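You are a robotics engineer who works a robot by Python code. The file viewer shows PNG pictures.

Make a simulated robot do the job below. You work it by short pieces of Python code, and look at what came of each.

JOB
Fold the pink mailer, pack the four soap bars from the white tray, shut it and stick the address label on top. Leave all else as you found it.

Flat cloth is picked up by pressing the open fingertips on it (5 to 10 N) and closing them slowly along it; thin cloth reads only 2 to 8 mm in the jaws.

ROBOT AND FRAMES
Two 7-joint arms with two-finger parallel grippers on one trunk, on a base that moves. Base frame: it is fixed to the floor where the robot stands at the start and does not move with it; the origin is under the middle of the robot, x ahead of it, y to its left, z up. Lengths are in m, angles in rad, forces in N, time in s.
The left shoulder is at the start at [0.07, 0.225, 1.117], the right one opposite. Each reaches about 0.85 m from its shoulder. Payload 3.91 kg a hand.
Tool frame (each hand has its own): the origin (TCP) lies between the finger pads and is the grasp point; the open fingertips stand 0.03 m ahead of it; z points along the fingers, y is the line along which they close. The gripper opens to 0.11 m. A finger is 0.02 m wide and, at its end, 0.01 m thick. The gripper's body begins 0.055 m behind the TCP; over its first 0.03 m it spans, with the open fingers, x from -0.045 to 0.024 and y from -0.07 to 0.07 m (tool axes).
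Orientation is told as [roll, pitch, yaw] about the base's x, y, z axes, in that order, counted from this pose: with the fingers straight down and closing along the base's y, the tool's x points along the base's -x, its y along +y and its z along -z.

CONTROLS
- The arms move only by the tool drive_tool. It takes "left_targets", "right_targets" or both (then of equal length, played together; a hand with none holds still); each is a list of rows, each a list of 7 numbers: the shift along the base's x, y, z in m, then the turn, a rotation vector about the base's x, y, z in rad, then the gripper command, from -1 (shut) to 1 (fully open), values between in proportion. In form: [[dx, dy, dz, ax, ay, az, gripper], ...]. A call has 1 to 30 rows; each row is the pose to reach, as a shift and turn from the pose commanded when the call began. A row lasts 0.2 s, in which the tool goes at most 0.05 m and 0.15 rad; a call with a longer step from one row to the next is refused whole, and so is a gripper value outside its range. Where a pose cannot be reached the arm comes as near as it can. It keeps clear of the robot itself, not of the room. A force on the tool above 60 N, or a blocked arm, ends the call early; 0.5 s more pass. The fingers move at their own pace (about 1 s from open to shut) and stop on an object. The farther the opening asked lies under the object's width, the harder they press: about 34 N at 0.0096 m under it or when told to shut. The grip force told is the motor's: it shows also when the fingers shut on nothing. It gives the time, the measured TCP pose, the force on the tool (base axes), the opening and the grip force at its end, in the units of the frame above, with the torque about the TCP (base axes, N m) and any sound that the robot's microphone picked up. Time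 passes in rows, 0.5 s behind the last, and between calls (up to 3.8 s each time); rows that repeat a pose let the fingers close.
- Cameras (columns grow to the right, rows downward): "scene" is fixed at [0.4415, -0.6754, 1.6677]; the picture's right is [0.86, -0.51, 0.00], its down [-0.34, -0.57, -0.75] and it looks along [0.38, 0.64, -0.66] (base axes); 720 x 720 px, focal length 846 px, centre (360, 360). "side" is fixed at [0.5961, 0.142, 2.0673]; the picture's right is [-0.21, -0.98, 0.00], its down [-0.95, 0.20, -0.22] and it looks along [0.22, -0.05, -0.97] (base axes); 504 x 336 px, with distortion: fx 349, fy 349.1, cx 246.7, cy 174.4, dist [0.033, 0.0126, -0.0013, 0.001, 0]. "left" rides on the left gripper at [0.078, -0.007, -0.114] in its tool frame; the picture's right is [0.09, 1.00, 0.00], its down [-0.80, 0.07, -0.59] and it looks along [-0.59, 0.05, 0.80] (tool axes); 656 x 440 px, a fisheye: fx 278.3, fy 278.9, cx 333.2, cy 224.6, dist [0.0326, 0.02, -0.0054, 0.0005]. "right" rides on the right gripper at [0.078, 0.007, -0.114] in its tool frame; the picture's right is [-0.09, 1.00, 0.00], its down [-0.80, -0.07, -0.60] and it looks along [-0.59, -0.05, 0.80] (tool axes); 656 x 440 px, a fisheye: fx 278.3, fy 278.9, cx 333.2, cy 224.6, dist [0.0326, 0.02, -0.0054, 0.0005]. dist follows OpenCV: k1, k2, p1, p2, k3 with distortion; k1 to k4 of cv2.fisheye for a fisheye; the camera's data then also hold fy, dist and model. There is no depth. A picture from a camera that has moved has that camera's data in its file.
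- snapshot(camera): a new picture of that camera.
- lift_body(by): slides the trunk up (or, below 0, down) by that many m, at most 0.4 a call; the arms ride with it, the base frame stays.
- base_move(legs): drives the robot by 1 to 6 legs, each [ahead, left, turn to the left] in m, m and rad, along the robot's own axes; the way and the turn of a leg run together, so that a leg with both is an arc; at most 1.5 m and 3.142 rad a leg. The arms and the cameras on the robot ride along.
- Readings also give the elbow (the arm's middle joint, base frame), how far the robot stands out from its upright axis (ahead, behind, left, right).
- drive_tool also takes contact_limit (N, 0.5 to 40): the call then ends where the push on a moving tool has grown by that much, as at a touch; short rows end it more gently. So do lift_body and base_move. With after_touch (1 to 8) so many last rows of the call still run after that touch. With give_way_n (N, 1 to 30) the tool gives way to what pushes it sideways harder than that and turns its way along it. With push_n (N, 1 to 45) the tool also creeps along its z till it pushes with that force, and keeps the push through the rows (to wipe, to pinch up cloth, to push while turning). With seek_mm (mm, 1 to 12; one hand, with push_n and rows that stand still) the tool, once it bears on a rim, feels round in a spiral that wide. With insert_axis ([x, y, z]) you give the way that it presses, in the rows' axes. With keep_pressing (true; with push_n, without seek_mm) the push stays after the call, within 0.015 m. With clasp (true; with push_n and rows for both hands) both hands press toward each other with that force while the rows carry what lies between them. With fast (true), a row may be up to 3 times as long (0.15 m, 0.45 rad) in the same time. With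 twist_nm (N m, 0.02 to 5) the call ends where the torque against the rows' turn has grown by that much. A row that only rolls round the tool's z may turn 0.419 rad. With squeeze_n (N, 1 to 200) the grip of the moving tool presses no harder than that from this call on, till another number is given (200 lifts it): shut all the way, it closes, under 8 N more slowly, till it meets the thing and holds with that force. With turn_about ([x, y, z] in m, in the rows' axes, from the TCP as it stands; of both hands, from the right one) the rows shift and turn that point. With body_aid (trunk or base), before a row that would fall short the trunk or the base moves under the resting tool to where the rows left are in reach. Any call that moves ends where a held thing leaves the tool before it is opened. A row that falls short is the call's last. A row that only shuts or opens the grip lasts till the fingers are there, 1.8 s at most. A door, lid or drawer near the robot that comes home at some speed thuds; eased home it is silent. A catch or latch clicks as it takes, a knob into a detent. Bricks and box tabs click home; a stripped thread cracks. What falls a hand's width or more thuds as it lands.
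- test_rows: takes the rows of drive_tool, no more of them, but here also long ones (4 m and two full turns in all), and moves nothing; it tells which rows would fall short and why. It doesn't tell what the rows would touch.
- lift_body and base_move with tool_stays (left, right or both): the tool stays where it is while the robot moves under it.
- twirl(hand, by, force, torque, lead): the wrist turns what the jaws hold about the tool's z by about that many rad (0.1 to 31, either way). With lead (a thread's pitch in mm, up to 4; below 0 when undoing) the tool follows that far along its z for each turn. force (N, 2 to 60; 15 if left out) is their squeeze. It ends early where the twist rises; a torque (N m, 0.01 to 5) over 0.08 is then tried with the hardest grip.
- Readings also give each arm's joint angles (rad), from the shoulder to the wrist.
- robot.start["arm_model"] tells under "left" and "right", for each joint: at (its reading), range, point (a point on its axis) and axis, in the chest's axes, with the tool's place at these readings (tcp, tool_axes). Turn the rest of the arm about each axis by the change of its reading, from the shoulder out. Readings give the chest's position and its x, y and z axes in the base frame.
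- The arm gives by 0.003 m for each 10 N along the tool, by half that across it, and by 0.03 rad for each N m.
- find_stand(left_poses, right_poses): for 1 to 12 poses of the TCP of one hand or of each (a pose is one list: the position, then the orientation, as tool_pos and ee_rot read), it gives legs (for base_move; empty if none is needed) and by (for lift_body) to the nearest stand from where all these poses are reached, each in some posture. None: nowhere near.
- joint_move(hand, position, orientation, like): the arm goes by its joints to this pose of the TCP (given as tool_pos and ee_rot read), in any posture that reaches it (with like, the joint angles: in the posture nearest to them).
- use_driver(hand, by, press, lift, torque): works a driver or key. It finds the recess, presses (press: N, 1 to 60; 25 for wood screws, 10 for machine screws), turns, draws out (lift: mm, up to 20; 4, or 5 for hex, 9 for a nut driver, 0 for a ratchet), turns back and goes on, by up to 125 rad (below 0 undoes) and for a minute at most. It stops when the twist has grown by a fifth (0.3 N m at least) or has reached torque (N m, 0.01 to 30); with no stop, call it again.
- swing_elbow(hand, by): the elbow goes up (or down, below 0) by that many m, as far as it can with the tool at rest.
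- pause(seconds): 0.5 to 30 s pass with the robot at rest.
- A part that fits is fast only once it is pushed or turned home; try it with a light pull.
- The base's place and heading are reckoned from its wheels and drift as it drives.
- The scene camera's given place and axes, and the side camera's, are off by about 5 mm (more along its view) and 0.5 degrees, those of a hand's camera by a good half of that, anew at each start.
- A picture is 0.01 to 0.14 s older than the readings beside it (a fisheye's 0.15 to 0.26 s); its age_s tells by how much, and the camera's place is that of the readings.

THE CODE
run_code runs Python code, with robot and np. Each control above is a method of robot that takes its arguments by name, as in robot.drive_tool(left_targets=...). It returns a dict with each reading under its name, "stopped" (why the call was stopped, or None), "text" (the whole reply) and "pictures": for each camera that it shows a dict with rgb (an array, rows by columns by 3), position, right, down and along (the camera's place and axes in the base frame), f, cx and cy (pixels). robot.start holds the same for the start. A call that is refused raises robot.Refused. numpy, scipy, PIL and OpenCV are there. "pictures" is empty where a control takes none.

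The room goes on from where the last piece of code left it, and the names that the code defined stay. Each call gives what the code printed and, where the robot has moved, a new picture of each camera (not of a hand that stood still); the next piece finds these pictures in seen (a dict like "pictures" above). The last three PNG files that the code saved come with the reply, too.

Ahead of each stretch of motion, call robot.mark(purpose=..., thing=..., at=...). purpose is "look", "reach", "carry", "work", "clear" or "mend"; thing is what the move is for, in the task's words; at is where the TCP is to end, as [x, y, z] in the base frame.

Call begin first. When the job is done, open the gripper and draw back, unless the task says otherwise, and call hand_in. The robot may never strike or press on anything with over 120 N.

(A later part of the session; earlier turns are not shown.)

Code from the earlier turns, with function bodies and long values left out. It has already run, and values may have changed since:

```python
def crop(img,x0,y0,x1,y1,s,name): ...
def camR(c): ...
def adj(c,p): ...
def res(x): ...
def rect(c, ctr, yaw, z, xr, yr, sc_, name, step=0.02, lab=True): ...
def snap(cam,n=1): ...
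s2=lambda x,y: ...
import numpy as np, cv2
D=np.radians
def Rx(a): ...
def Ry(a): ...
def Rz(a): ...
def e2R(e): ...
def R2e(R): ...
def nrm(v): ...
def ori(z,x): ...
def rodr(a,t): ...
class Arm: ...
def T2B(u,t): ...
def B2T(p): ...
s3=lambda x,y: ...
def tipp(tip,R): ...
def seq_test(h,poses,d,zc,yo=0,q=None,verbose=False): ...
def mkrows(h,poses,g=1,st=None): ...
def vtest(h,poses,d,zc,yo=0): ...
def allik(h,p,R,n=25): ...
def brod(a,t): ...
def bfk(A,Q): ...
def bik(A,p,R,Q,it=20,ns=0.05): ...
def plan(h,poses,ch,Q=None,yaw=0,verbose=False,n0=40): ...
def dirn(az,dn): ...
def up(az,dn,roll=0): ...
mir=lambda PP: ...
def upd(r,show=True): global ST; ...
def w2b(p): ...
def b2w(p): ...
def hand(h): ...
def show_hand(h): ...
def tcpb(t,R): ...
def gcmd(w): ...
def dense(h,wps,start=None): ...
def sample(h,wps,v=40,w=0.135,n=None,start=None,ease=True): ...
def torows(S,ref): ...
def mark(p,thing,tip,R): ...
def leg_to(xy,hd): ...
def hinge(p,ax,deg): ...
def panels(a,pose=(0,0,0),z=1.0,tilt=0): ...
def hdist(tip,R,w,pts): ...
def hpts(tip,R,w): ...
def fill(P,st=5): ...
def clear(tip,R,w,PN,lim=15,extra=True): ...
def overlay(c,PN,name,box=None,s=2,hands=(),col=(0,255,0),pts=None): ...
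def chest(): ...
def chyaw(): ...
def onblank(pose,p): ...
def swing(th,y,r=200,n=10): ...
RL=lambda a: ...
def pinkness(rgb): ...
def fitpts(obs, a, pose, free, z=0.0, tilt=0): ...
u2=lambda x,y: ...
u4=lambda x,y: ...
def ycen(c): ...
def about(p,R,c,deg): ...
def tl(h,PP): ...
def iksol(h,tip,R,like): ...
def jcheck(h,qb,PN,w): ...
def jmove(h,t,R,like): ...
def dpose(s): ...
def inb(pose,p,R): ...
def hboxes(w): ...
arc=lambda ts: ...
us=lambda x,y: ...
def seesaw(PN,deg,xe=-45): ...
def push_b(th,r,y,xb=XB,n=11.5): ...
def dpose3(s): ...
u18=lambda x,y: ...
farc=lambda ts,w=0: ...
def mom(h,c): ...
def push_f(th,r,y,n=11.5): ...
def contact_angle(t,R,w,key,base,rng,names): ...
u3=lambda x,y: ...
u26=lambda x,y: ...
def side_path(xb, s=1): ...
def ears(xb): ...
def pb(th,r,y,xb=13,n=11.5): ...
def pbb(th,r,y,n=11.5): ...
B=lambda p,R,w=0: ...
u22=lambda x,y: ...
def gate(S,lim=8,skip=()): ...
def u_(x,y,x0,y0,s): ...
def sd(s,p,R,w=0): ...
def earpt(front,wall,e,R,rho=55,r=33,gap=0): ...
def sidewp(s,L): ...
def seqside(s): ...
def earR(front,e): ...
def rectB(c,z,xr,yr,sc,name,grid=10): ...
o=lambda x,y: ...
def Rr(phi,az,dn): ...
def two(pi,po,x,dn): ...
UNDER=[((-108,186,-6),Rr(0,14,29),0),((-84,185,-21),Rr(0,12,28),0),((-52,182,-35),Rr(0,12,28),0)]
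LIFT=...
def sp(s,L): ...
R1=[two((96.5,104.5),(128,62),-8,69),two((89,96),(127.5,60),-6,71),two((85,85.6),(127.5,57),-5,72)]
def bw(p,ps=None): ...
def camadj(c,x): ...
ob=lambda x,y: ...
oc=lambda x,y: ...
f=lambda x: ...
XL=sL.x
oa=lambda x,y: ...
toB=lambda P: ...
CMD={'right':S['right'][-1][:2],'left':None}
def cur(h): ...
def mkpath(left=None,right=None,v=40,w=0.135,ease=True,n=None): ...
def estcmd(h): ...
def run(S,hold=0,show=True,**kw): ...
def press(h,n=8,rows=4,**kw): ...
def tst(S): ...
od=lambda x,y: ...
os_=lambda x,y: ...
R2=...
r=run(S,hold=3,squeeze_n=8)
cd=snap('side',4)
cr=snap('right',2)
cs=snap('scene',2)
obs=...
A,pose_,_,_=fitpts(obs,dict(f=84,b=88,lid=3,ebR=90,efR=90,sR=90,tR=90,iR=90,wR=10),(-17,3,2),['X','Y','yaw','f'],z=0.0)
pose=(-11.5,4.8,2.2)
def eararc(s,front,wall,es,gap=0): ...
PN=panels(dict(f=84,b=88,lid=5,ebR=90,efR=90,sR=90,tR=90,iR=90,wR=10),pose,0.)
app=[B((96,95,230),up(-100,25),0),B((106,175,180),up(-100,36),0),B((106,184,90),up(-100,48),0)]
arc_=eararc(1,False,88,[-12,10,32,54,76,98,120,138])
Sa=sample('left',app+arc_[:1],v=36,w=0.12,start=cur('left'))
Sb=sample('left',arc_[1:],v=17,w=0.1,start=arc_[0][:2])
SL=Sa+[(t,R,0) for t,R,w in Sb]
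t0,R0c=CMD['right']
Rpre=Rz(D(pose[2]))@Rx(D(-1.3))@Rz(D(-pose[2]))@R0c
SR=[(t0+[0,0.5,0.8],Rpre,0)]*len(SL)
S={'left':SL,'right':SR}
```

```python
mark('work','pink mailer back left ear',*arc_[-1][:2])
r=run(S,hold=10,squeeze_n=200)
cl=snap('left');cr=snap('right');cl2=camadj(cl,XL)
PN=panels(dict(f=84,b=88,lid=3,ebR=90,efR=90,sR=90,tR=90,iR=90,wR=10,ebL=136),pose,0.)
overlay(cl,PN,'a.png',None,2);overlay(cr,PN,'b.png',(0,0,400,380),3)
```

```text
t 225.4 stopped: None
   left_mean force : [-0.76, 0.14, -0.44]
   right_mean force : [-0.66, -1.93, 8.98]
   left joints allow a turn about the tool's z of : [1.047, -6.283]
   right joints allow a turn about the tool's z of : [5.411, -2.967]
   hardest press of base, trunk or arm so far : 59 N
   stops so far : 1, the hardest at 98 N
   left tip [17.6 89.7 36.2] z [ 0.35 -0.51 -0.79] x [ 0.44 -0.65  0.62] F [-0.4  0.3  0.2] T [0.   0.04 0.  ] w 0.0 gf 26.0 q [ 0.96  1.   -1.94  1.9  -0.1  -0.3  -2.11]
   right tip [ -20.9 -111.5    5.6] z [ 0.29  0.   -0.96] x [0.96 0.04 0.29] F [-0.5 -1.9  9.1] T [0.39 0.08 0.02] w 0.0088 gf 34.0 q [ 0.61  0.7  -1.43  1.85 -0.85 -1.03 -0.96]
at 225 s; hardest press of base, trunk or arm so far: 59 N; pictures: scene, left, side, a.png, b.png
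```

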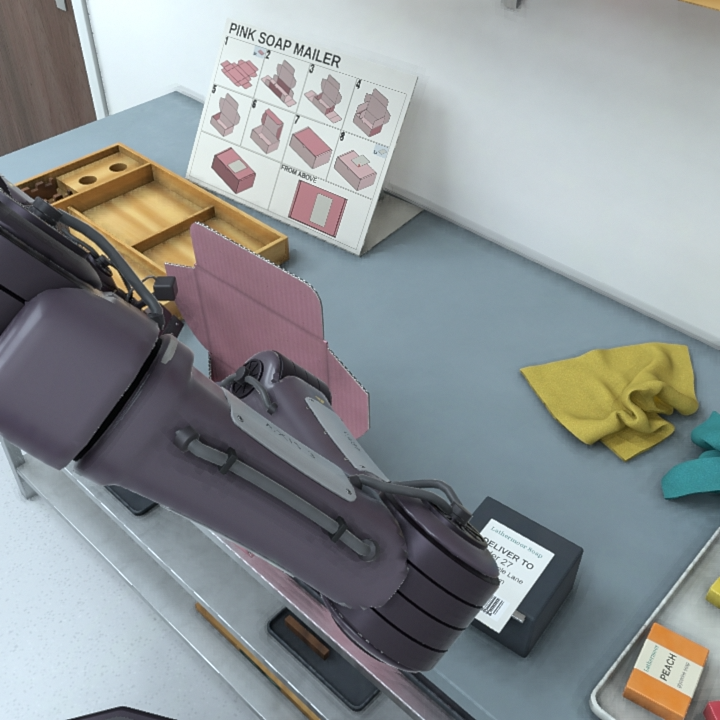

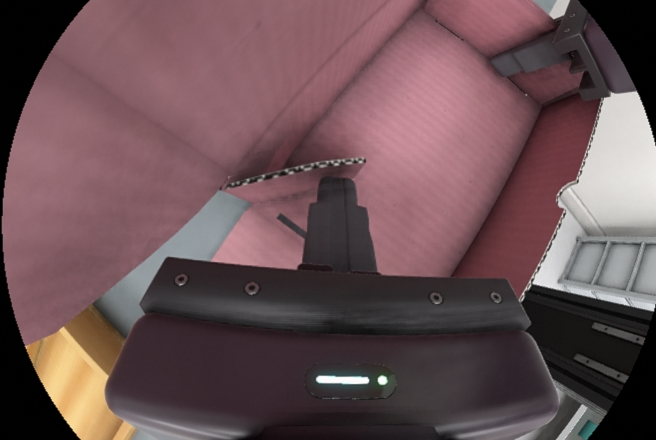

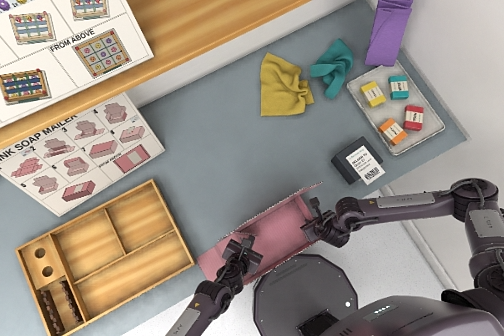

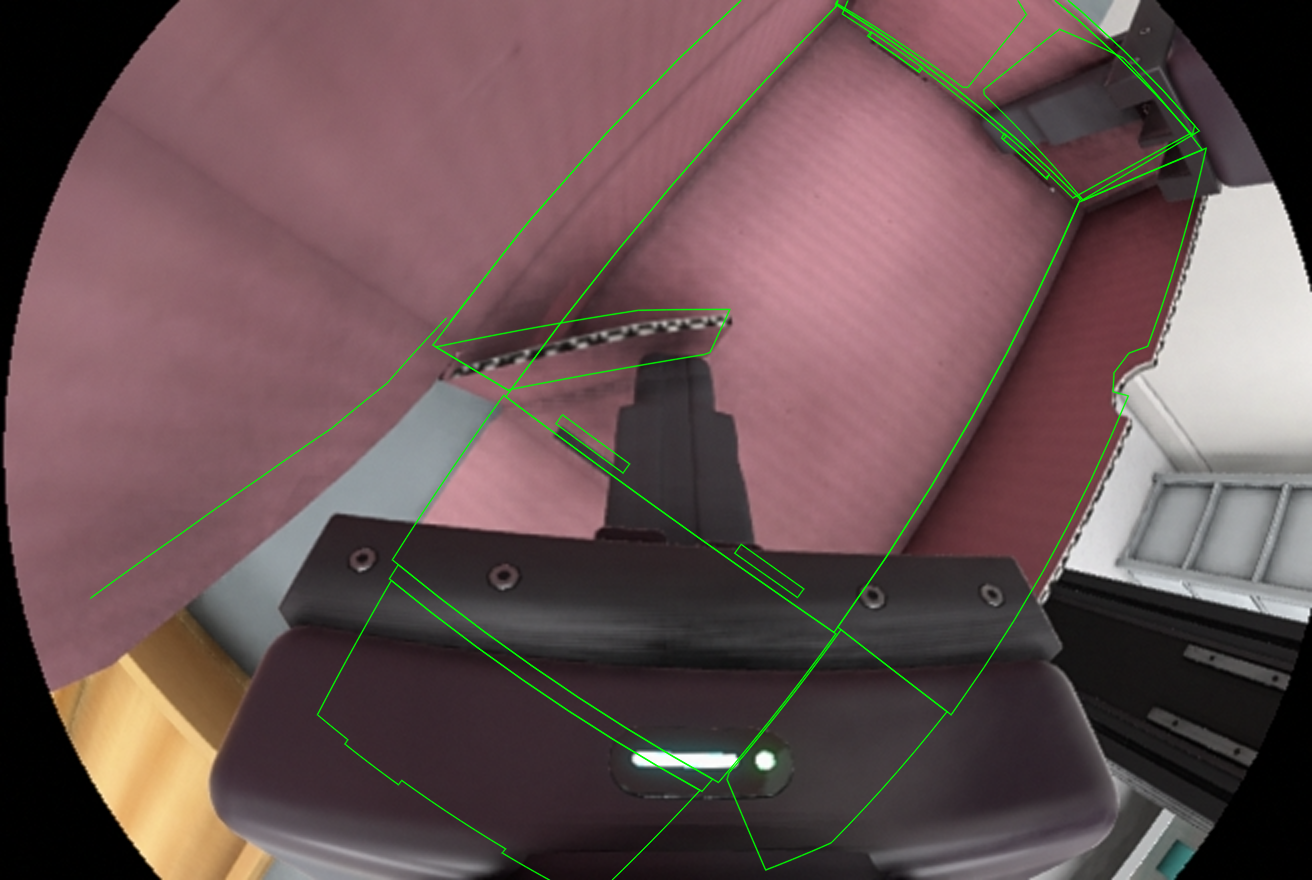

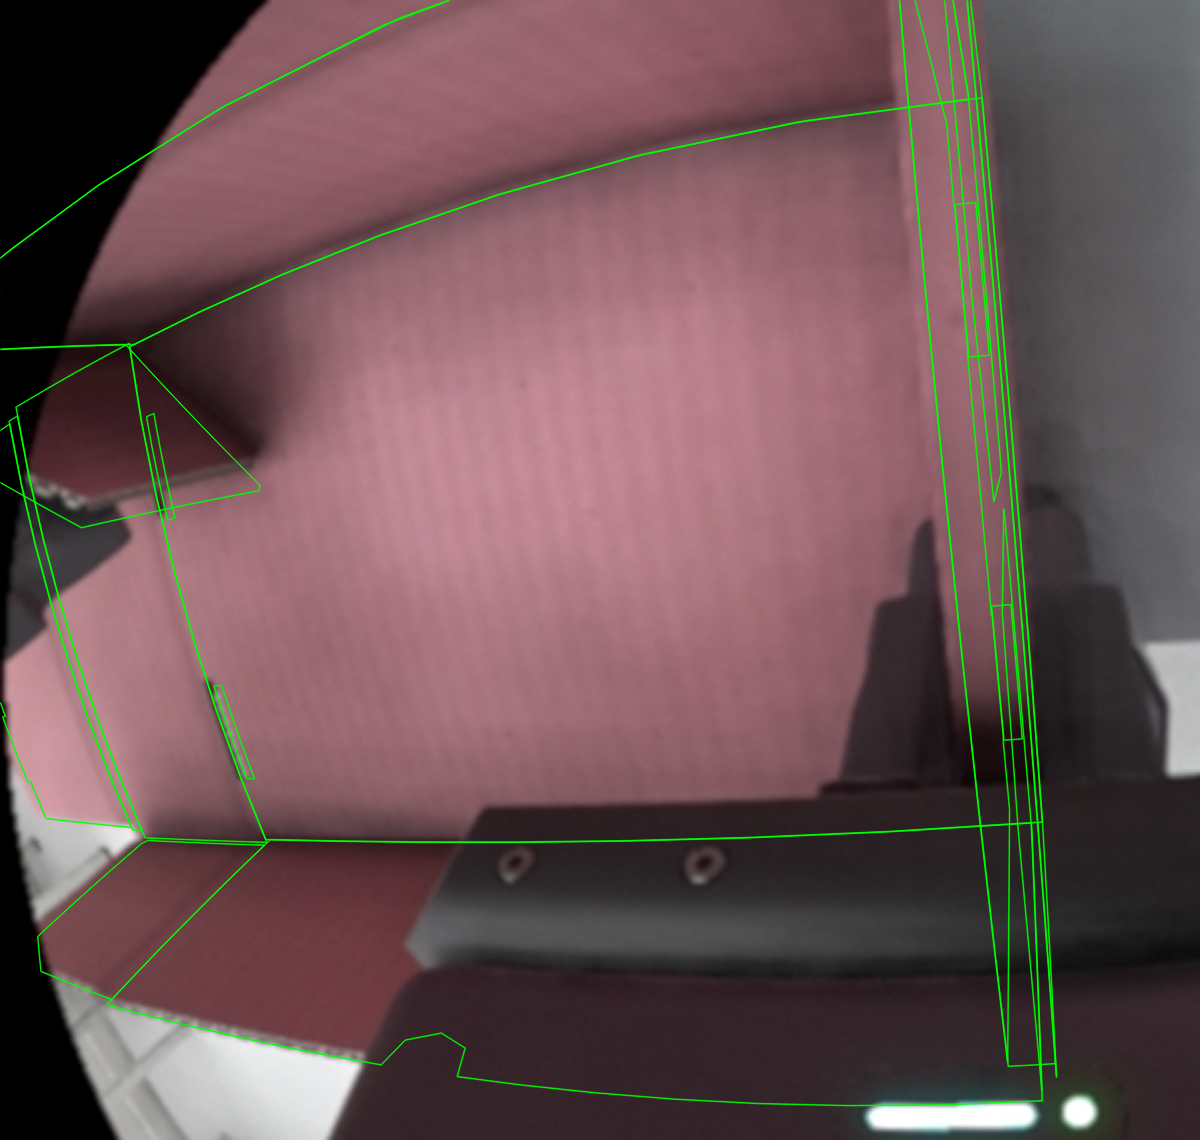

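```python
wp=[sd(1,earpt(False,89,e,R,rho=53,r=33),R,0) for e,R in((146,up(-48,52)),(155,up(-38,52)))]
S=mkpath(left=wp,v=6,w=0.1)
PN=panels(dict(f=84,b=90,lid=3,wR=10),pose,0.)
print([(i,c) for i,(t,R,w) in enumerate(S['left']) for c in [clear(t,R,w,{k:v for k,v in PN.items() if k!='ebL'},20)] if c])
mark('work','pink mailer back left ear',*wp[-1][:2])
r=run(S,hold=10,contact_limit=3)
cl=snap('left');cr=snap('right')
PN=panels(dict(f=84,b=90,lid=3,ebR=90,efR=90,sR=90,tR=90,iR=90,wR=10,ebL=157),pose,0.)
overlay(camadj(cl,XL),PN,'a.png',None,2)
```

```text
[(0, {'wL:BODY': 13}), (1, {'wL:BODY': 16}), (2, {'wL:BODY': 19}), (4, {'back:fing': 20})]
t 228.6 stopped: None
   left_mean force : [-0.7, -0.23, 0.26]
   right_mean force : [-0.34, -1.39, 8.62]
   left joints allow a turn about the tool's z of : [1.396, -6.283]
   hardest press of base, trunk or arm so far : 59 N
   stops so far : 1, the hardest at 98 N
   left tip [28.7 79.5 33.5] z [ 0.5  -0.36 -0.79] x [ 0.64 -0.46  0.62] F [-0.3 -1.  -0.2] T [-0.01  0.02  0.01] w 0.0 gf 26.7 q [ 0.85  0.93 -1.89  1.93  0.06 -0.61 -1.93]
   right tip [ -20.8 -111.4    5.6] z [ 0.29  0.   -0.96] x [0.96 0.04 0.29] F [-0.3 -0.4  7.7] T [ 0.38 -0.05  0.02] w 0.0088 gf 33.4 q [ 0.61  0.69 -1.43  1.85 -0.85 -1.03 -0.96]
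at 229 s; hardest press of base, trunk or arm so far: 59 N; pictures: scene, left, side, a.png
```

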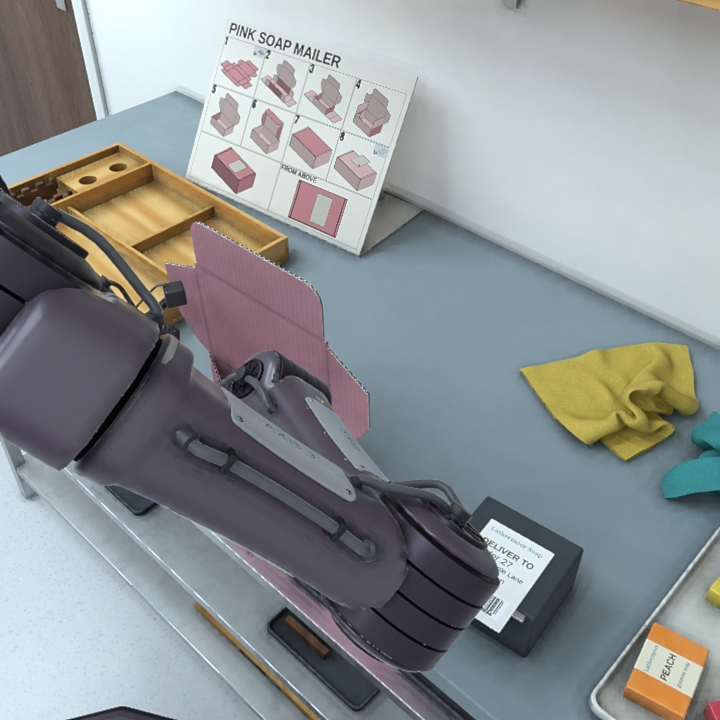

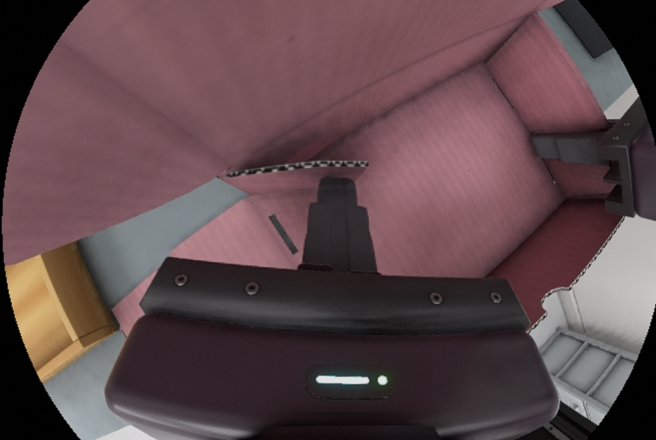

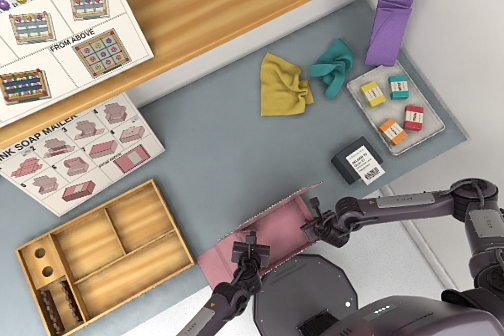

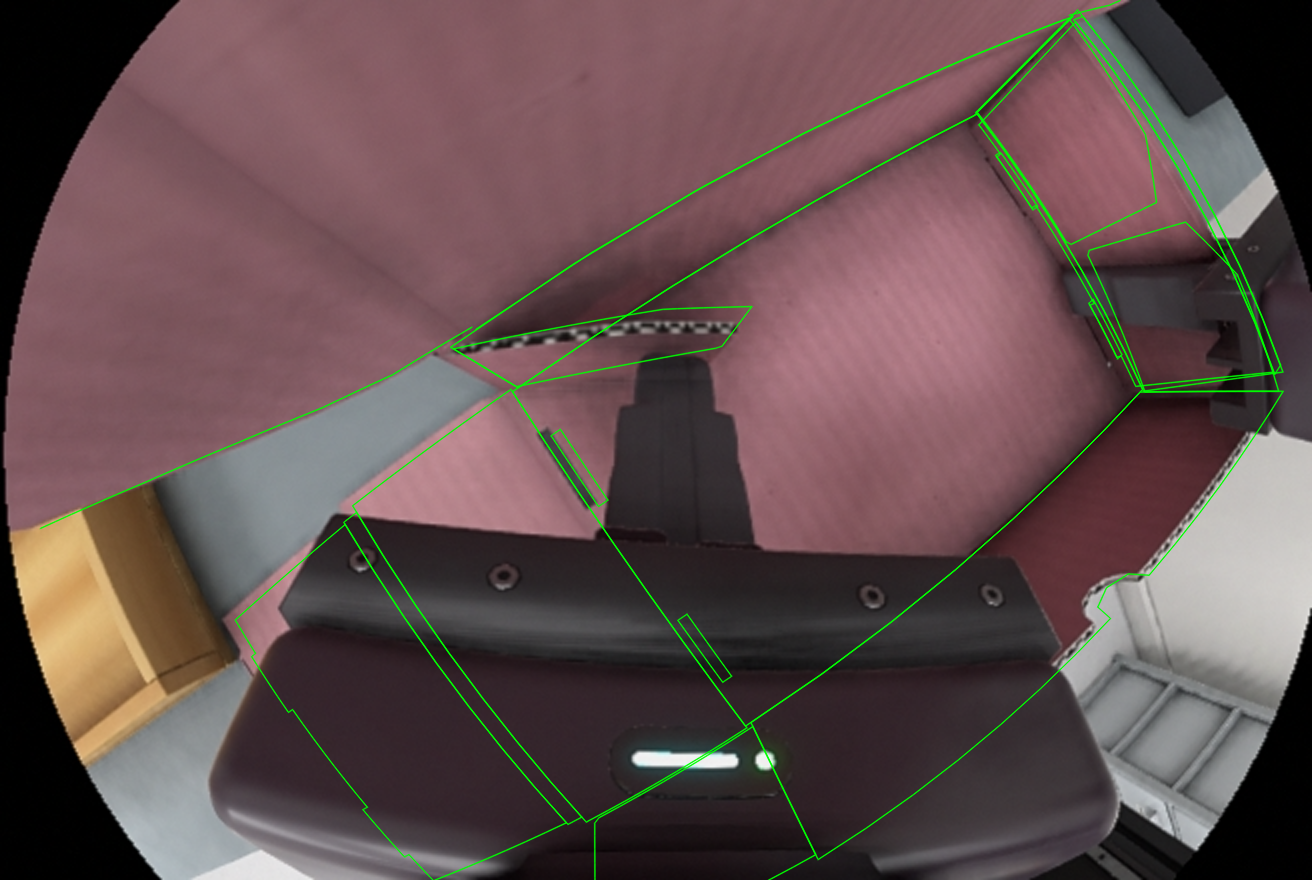

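```python
back=eararc(1,False,89,[135,112,90,72],gap=3)
via=[sd(1,(-8,178,48),up(-68,51)),sd(1,(-50,206,50),up(-58,50)),sd(1,(-86,215,50),up(-52,49)),sd(1,(-113,190,38),up(-52,48))]
fa=[sd(1,earpt(True,84,e,R,rho=53,r=34),R,0) for e in(-8,14,36,58,80,104,128,154) for R in [up(np.interp(e,[0,90,154],[-52,-68,-95]),np.interp(e,[0,135],[48,52]))]]
S=mkpath(left=back+via+fa,v=22,w=0.11);gate(S,9);tst(S)
PN=panels(dict(f=84,b=90,lid=3,wR=10,ebL=84),pose,0.)
print([(i,c) for i,(t,R,w) in enumerate(S['left']) for c in [clear(t,R,w,PN,10)] if c])
mark('work','pink mailer front left ear',*fa[-1][:2])
r=run(S,hold=22)
cl=snap('left');cr=snap('right')
PN=panels(dict(f=84,b=89,lid=3,ebR=90,efR=90,sR=90,tR=90,iR=90,wR=10,ebL=84,efL=152),pose,0.)
overlay(camadj(cl,XL),PN,'a.png',None,2);overlay(cr,PN,'b.png',(0,0,400,380),3)
```

```text
left 26 rows / 1 : every row is in reach
[(1, {'ebL:fing': 7}), (2, {'ebL:fing': 0}), (3, {'ebL:fing': -5}), (4, {'ebL:fing': -6}), (5, {'ebL:fing': 1}), (16, {'efL:fing': 5}), (17, {'efL:fing': -6}), (18, {'efL:fing': -1})]
t 233.8 stopped: None
   left joints allow a turn about the tool's z of : [0.698, -5.76]
   hardest press of base, trunk or arm so far : 59 N
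   stops so far : 1, the hardest at 98 N
   left tip [-45.2  94.2  41.7] z [ 0.07 -0.62 -0.78] x [ 0.09 -0.78  0.62] F [ 0.4  0.8 -0.2] T [ 0.03  0.01 -0.02] w 0.0 gf 26.6 q [ 1.04  1.06 -1.99  1.91 -0.3  -0.01 -2.46]
   right tip [ -20.4 -111.3    5.6] z [ 0.29 -0.   -0.96] x [0.96 0.03 0.29] F [-0.  -0.1  9.3] T [ 0.26  0.12 -0.08] w 0.0088 gf 34.2 q [ 0.6   0.69 -1.43  1.85 -0.86 -1.03 -0.95]
t 238.6 stopped: None
   left_mean force : [0.72, 0.14, 0.17]
   right_mean force : [0.21, -0.25, 8.51]
   left joints allow a turn about the tool's z of : [0.524, -5.76]
   hardest press of base, trunk or arm so far : 59 N
   stops so far : 1, the hardest at 98 N
   left tip [-58.1  77.4  39.5] z [-0.03 -0.62 -0.78] x [-0.03 -0.78  0.62] F [-0.2  0.6  0.5] T [ 0.02 -0.03  0.03] w 0.0 gf 26.5 q [ 1.07  0.99 -2.    1.88 -0.39  0.04 -2.52]
   right tip [ -20.5 -111.2    5.5] z [ 0.29 -0.   -0.96] x [0.96 0.04 0.29] F [0.6 0.  8.5] T [ 0.35  0.06 -0.05] w 0.0088 gf 34.4 q [ 0.6   0.7  -1.43  1.85 -0.85 -1.03 -0.96]
at 239 s; hardest press of base, trunk or arm so far: 59 N; pictures: scene, left, side, a.png, b.png
```

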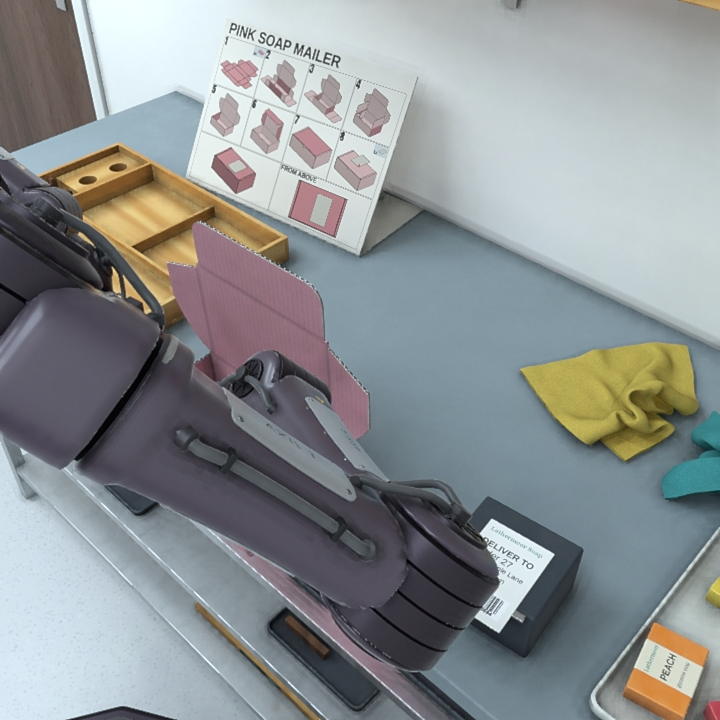

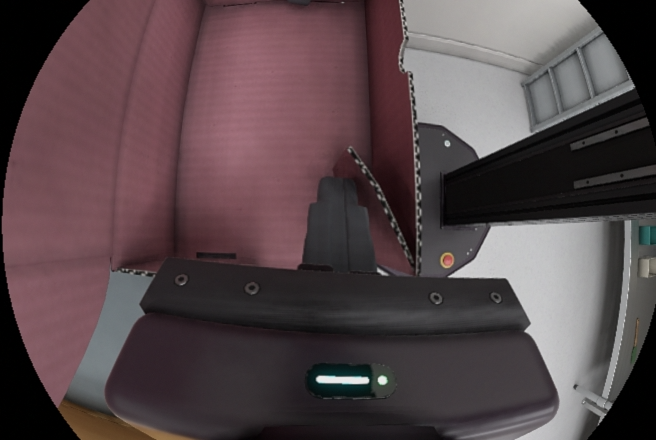

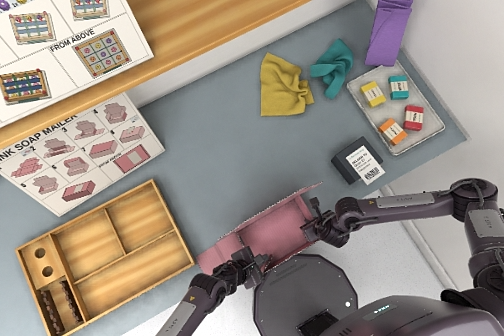

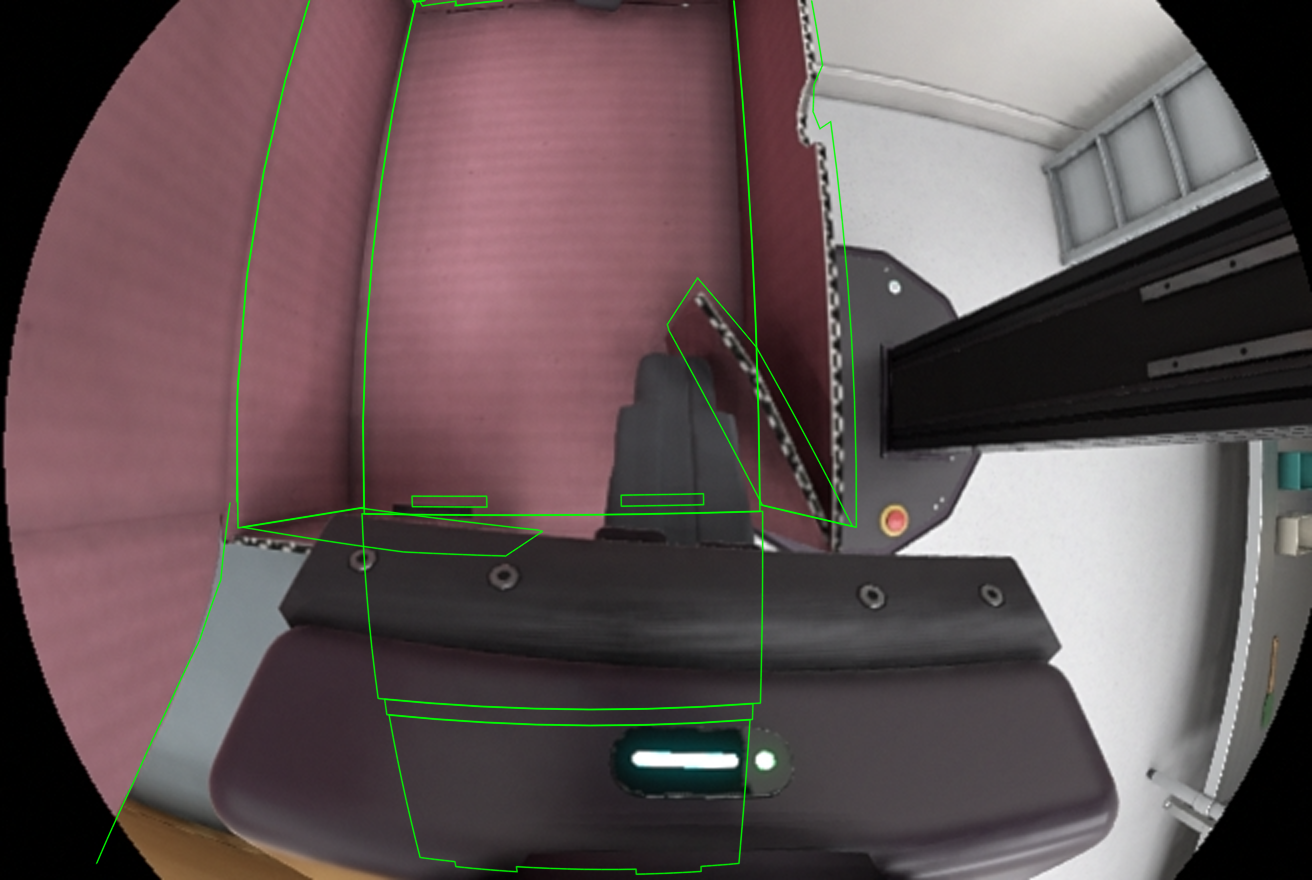

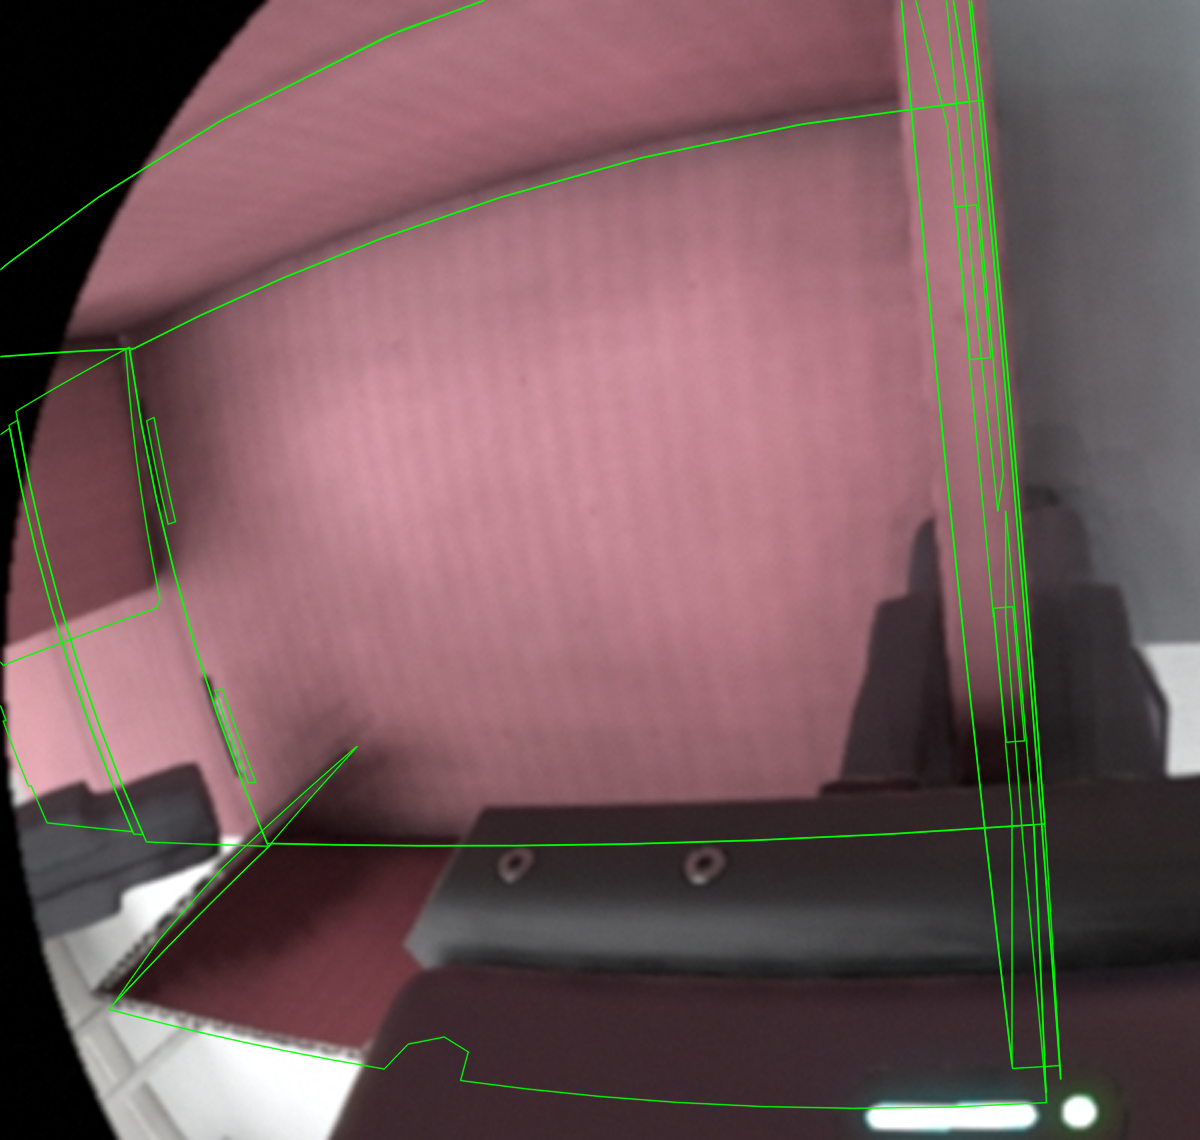

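```python
cd=snap('side',4);cs=snap('scene',3)
PN=panels(dict(f=84,b=88,lid=2,ebR=90,efR=90,sR=90,tR=90,iR=90,wR=10,ebL=84,efL=152),pose,0.)
overlay(cd,PN,'a.png',(180,150,360,310),7);overlay(cs,PN,'c.png',(130,200,440,460),4)
```

```text
at 239 s; hardest press of base, trunk or arm so far: 59 N; pictures: a.png, c.png
```

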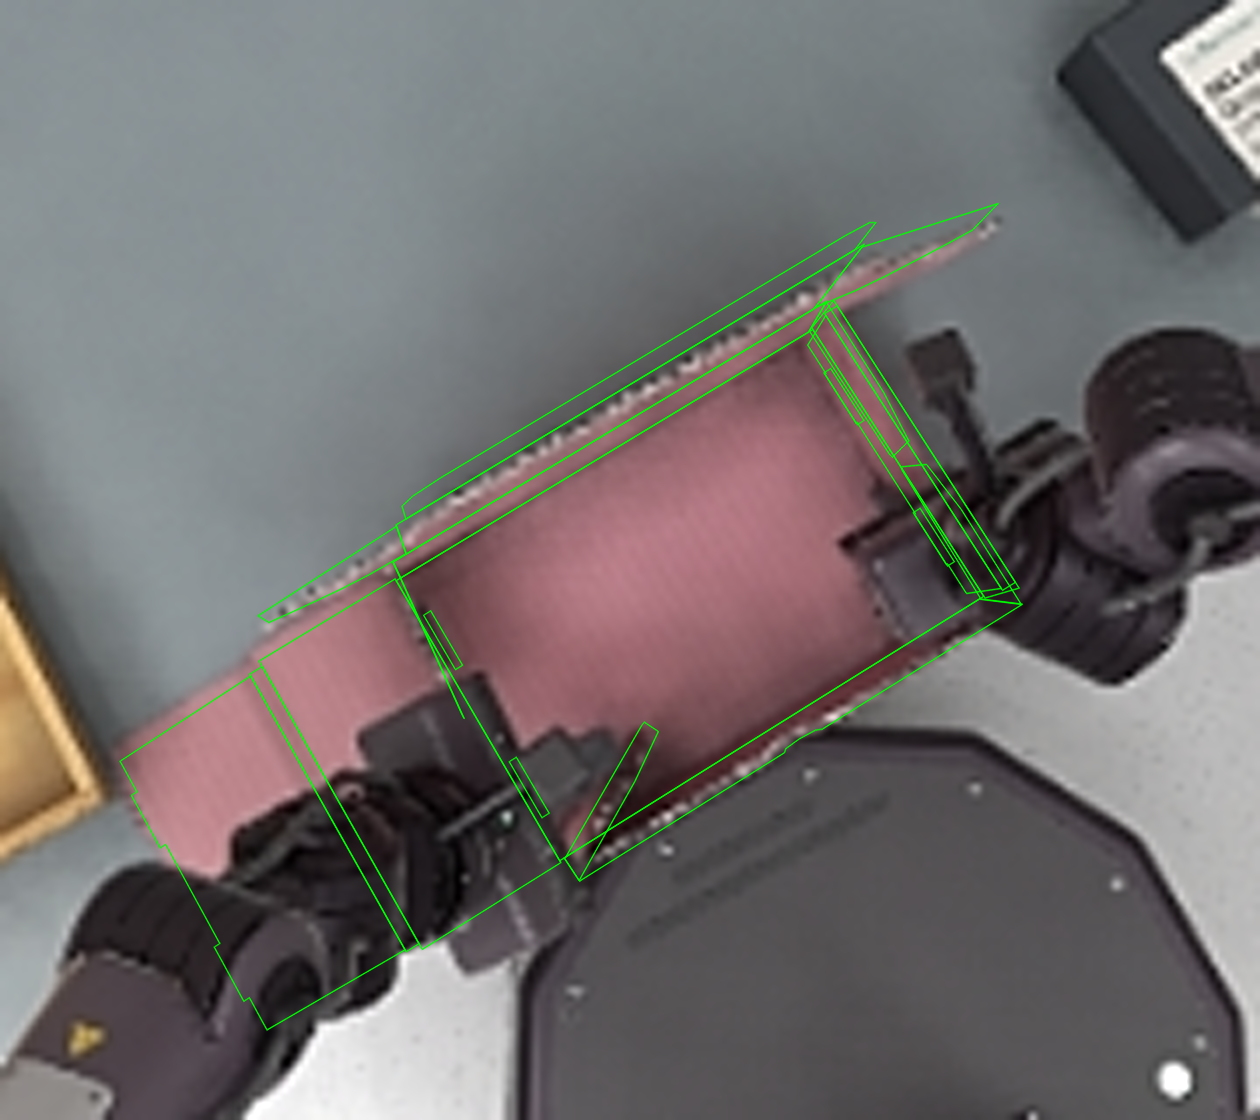

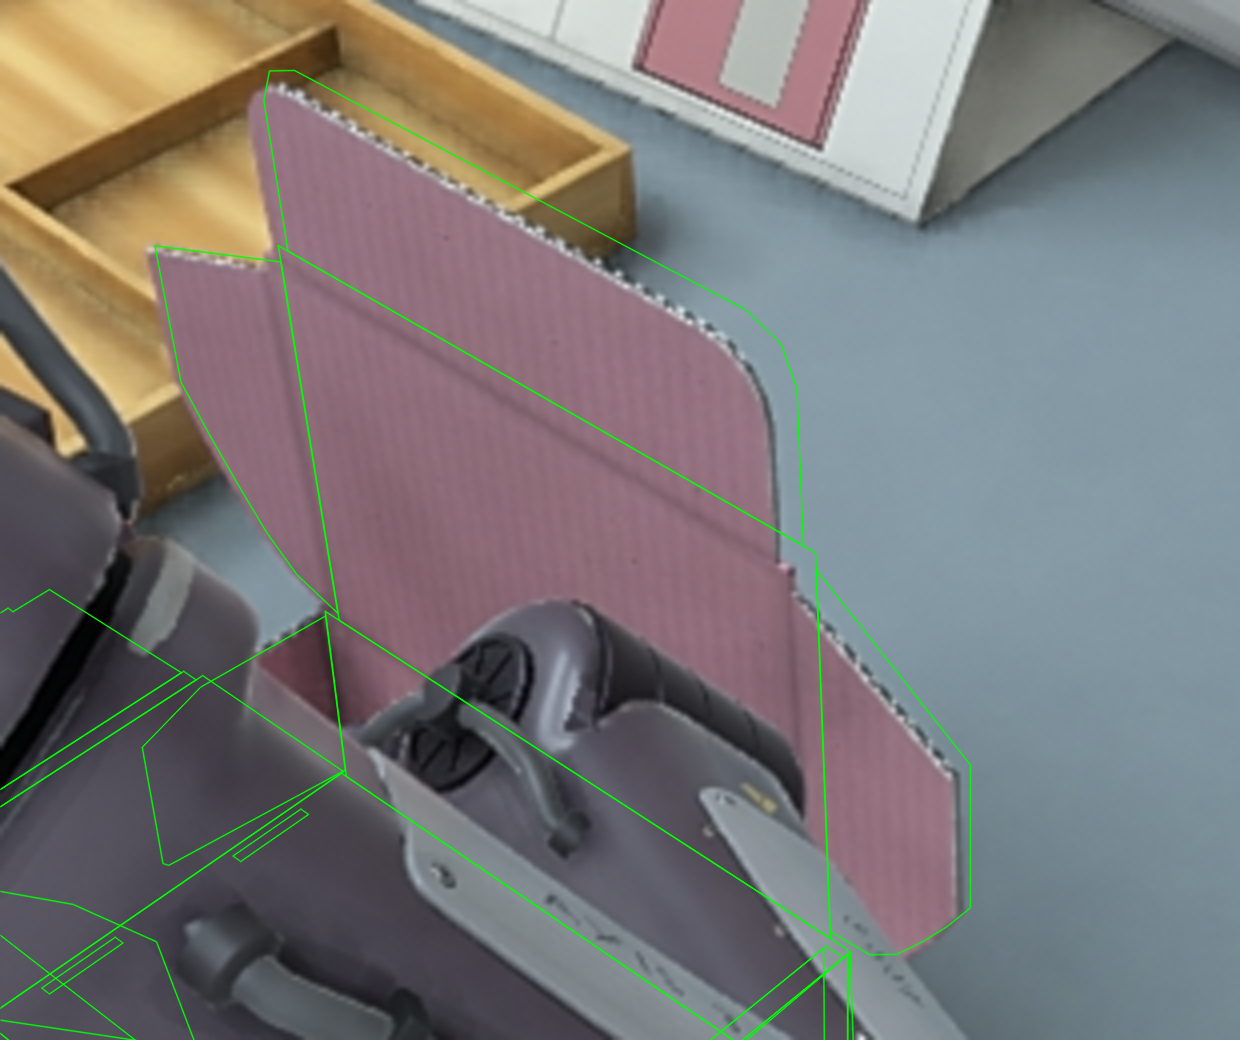

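```python
pose=(-9.5,6.0,1.2)
ret=[sd(1,earpt(True,84,e,R,rho=53,r=34,gap=3),R,0) for e in(130,105,80) for R in [up(np.interp(e,[0,90,154],[-52,-68,-95]),51)]]+sp(1,[((-52,168,36),up(-50,44),0),((-92,186,22),up(-28,35),0)])
wp=ret+sp(1,UNDER)
S=mkpath(left=wp,v=22,w=0.12);gate(S,7)
tst(mkpath(left=wp+sp(1,LIFT+R1+R2),v=30))
S['right']=[(*CMD['right'],0)]*len(S['left'])
mark('reach','pink mailer left side panel',*wp[-1][:2])
r=run(S,squeeze_n=3)
cd=snap('side',2);cs=snap('scene',2);cr=snap('right')
PN=panels(dict(f=84,b=88,lid=2,ebR=90,efR=90,sR=90,tR=90,iR=90,wR=10,ebL=84,efL=84),pose,0.)
overlay(cd,PN,'a.png',(180,150,360,310),7);overlay(cs,PN,'c.png',(130,200,440,460),4);overlay(cr,PN,'b.png',(0,0,400,380),3)
```

```text
left 32 rows / 2 : every row is in reach
t 242.4 stopped: None
   left joints allow a turn about the tool's z of : [0.873, -6.283]
   right joints allow a turn about the tool's z of : [5.411, -2.967]
   hardest press of base, trunk or arm so far : 59 N
   stops so far : 1, the hardest at 98 N
   left tip [-65.9 186.3 -34.6] z [ 0.87 -0.17 -0.47] x [ 0.46 -0.09  0.88] F [-0.1 -0.2  0.3] T [-0.03  0.01  0.01] w 0.0 gf 26.8 q [ 0.06  0.78 -1.73  1.48  1.19 -0.22 -2.24]
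   right tip [ -20.3 -111.8    4.8] z [ 0.29 -0.01 -0.96] x [0.96 0.04 0.29] F [ 0.1 -0.2  5.2] T [0.21 0.13 0.04] w 0.0098 gf 4.4 q [ 0.6   0.69 -1.43  1.84 -0.86 -1.03 -0.95]
at 242 s; hardest press of base, trunk or arm so far: 59 N; pictures: scene, left, side, a.png, c.png, b.png
```

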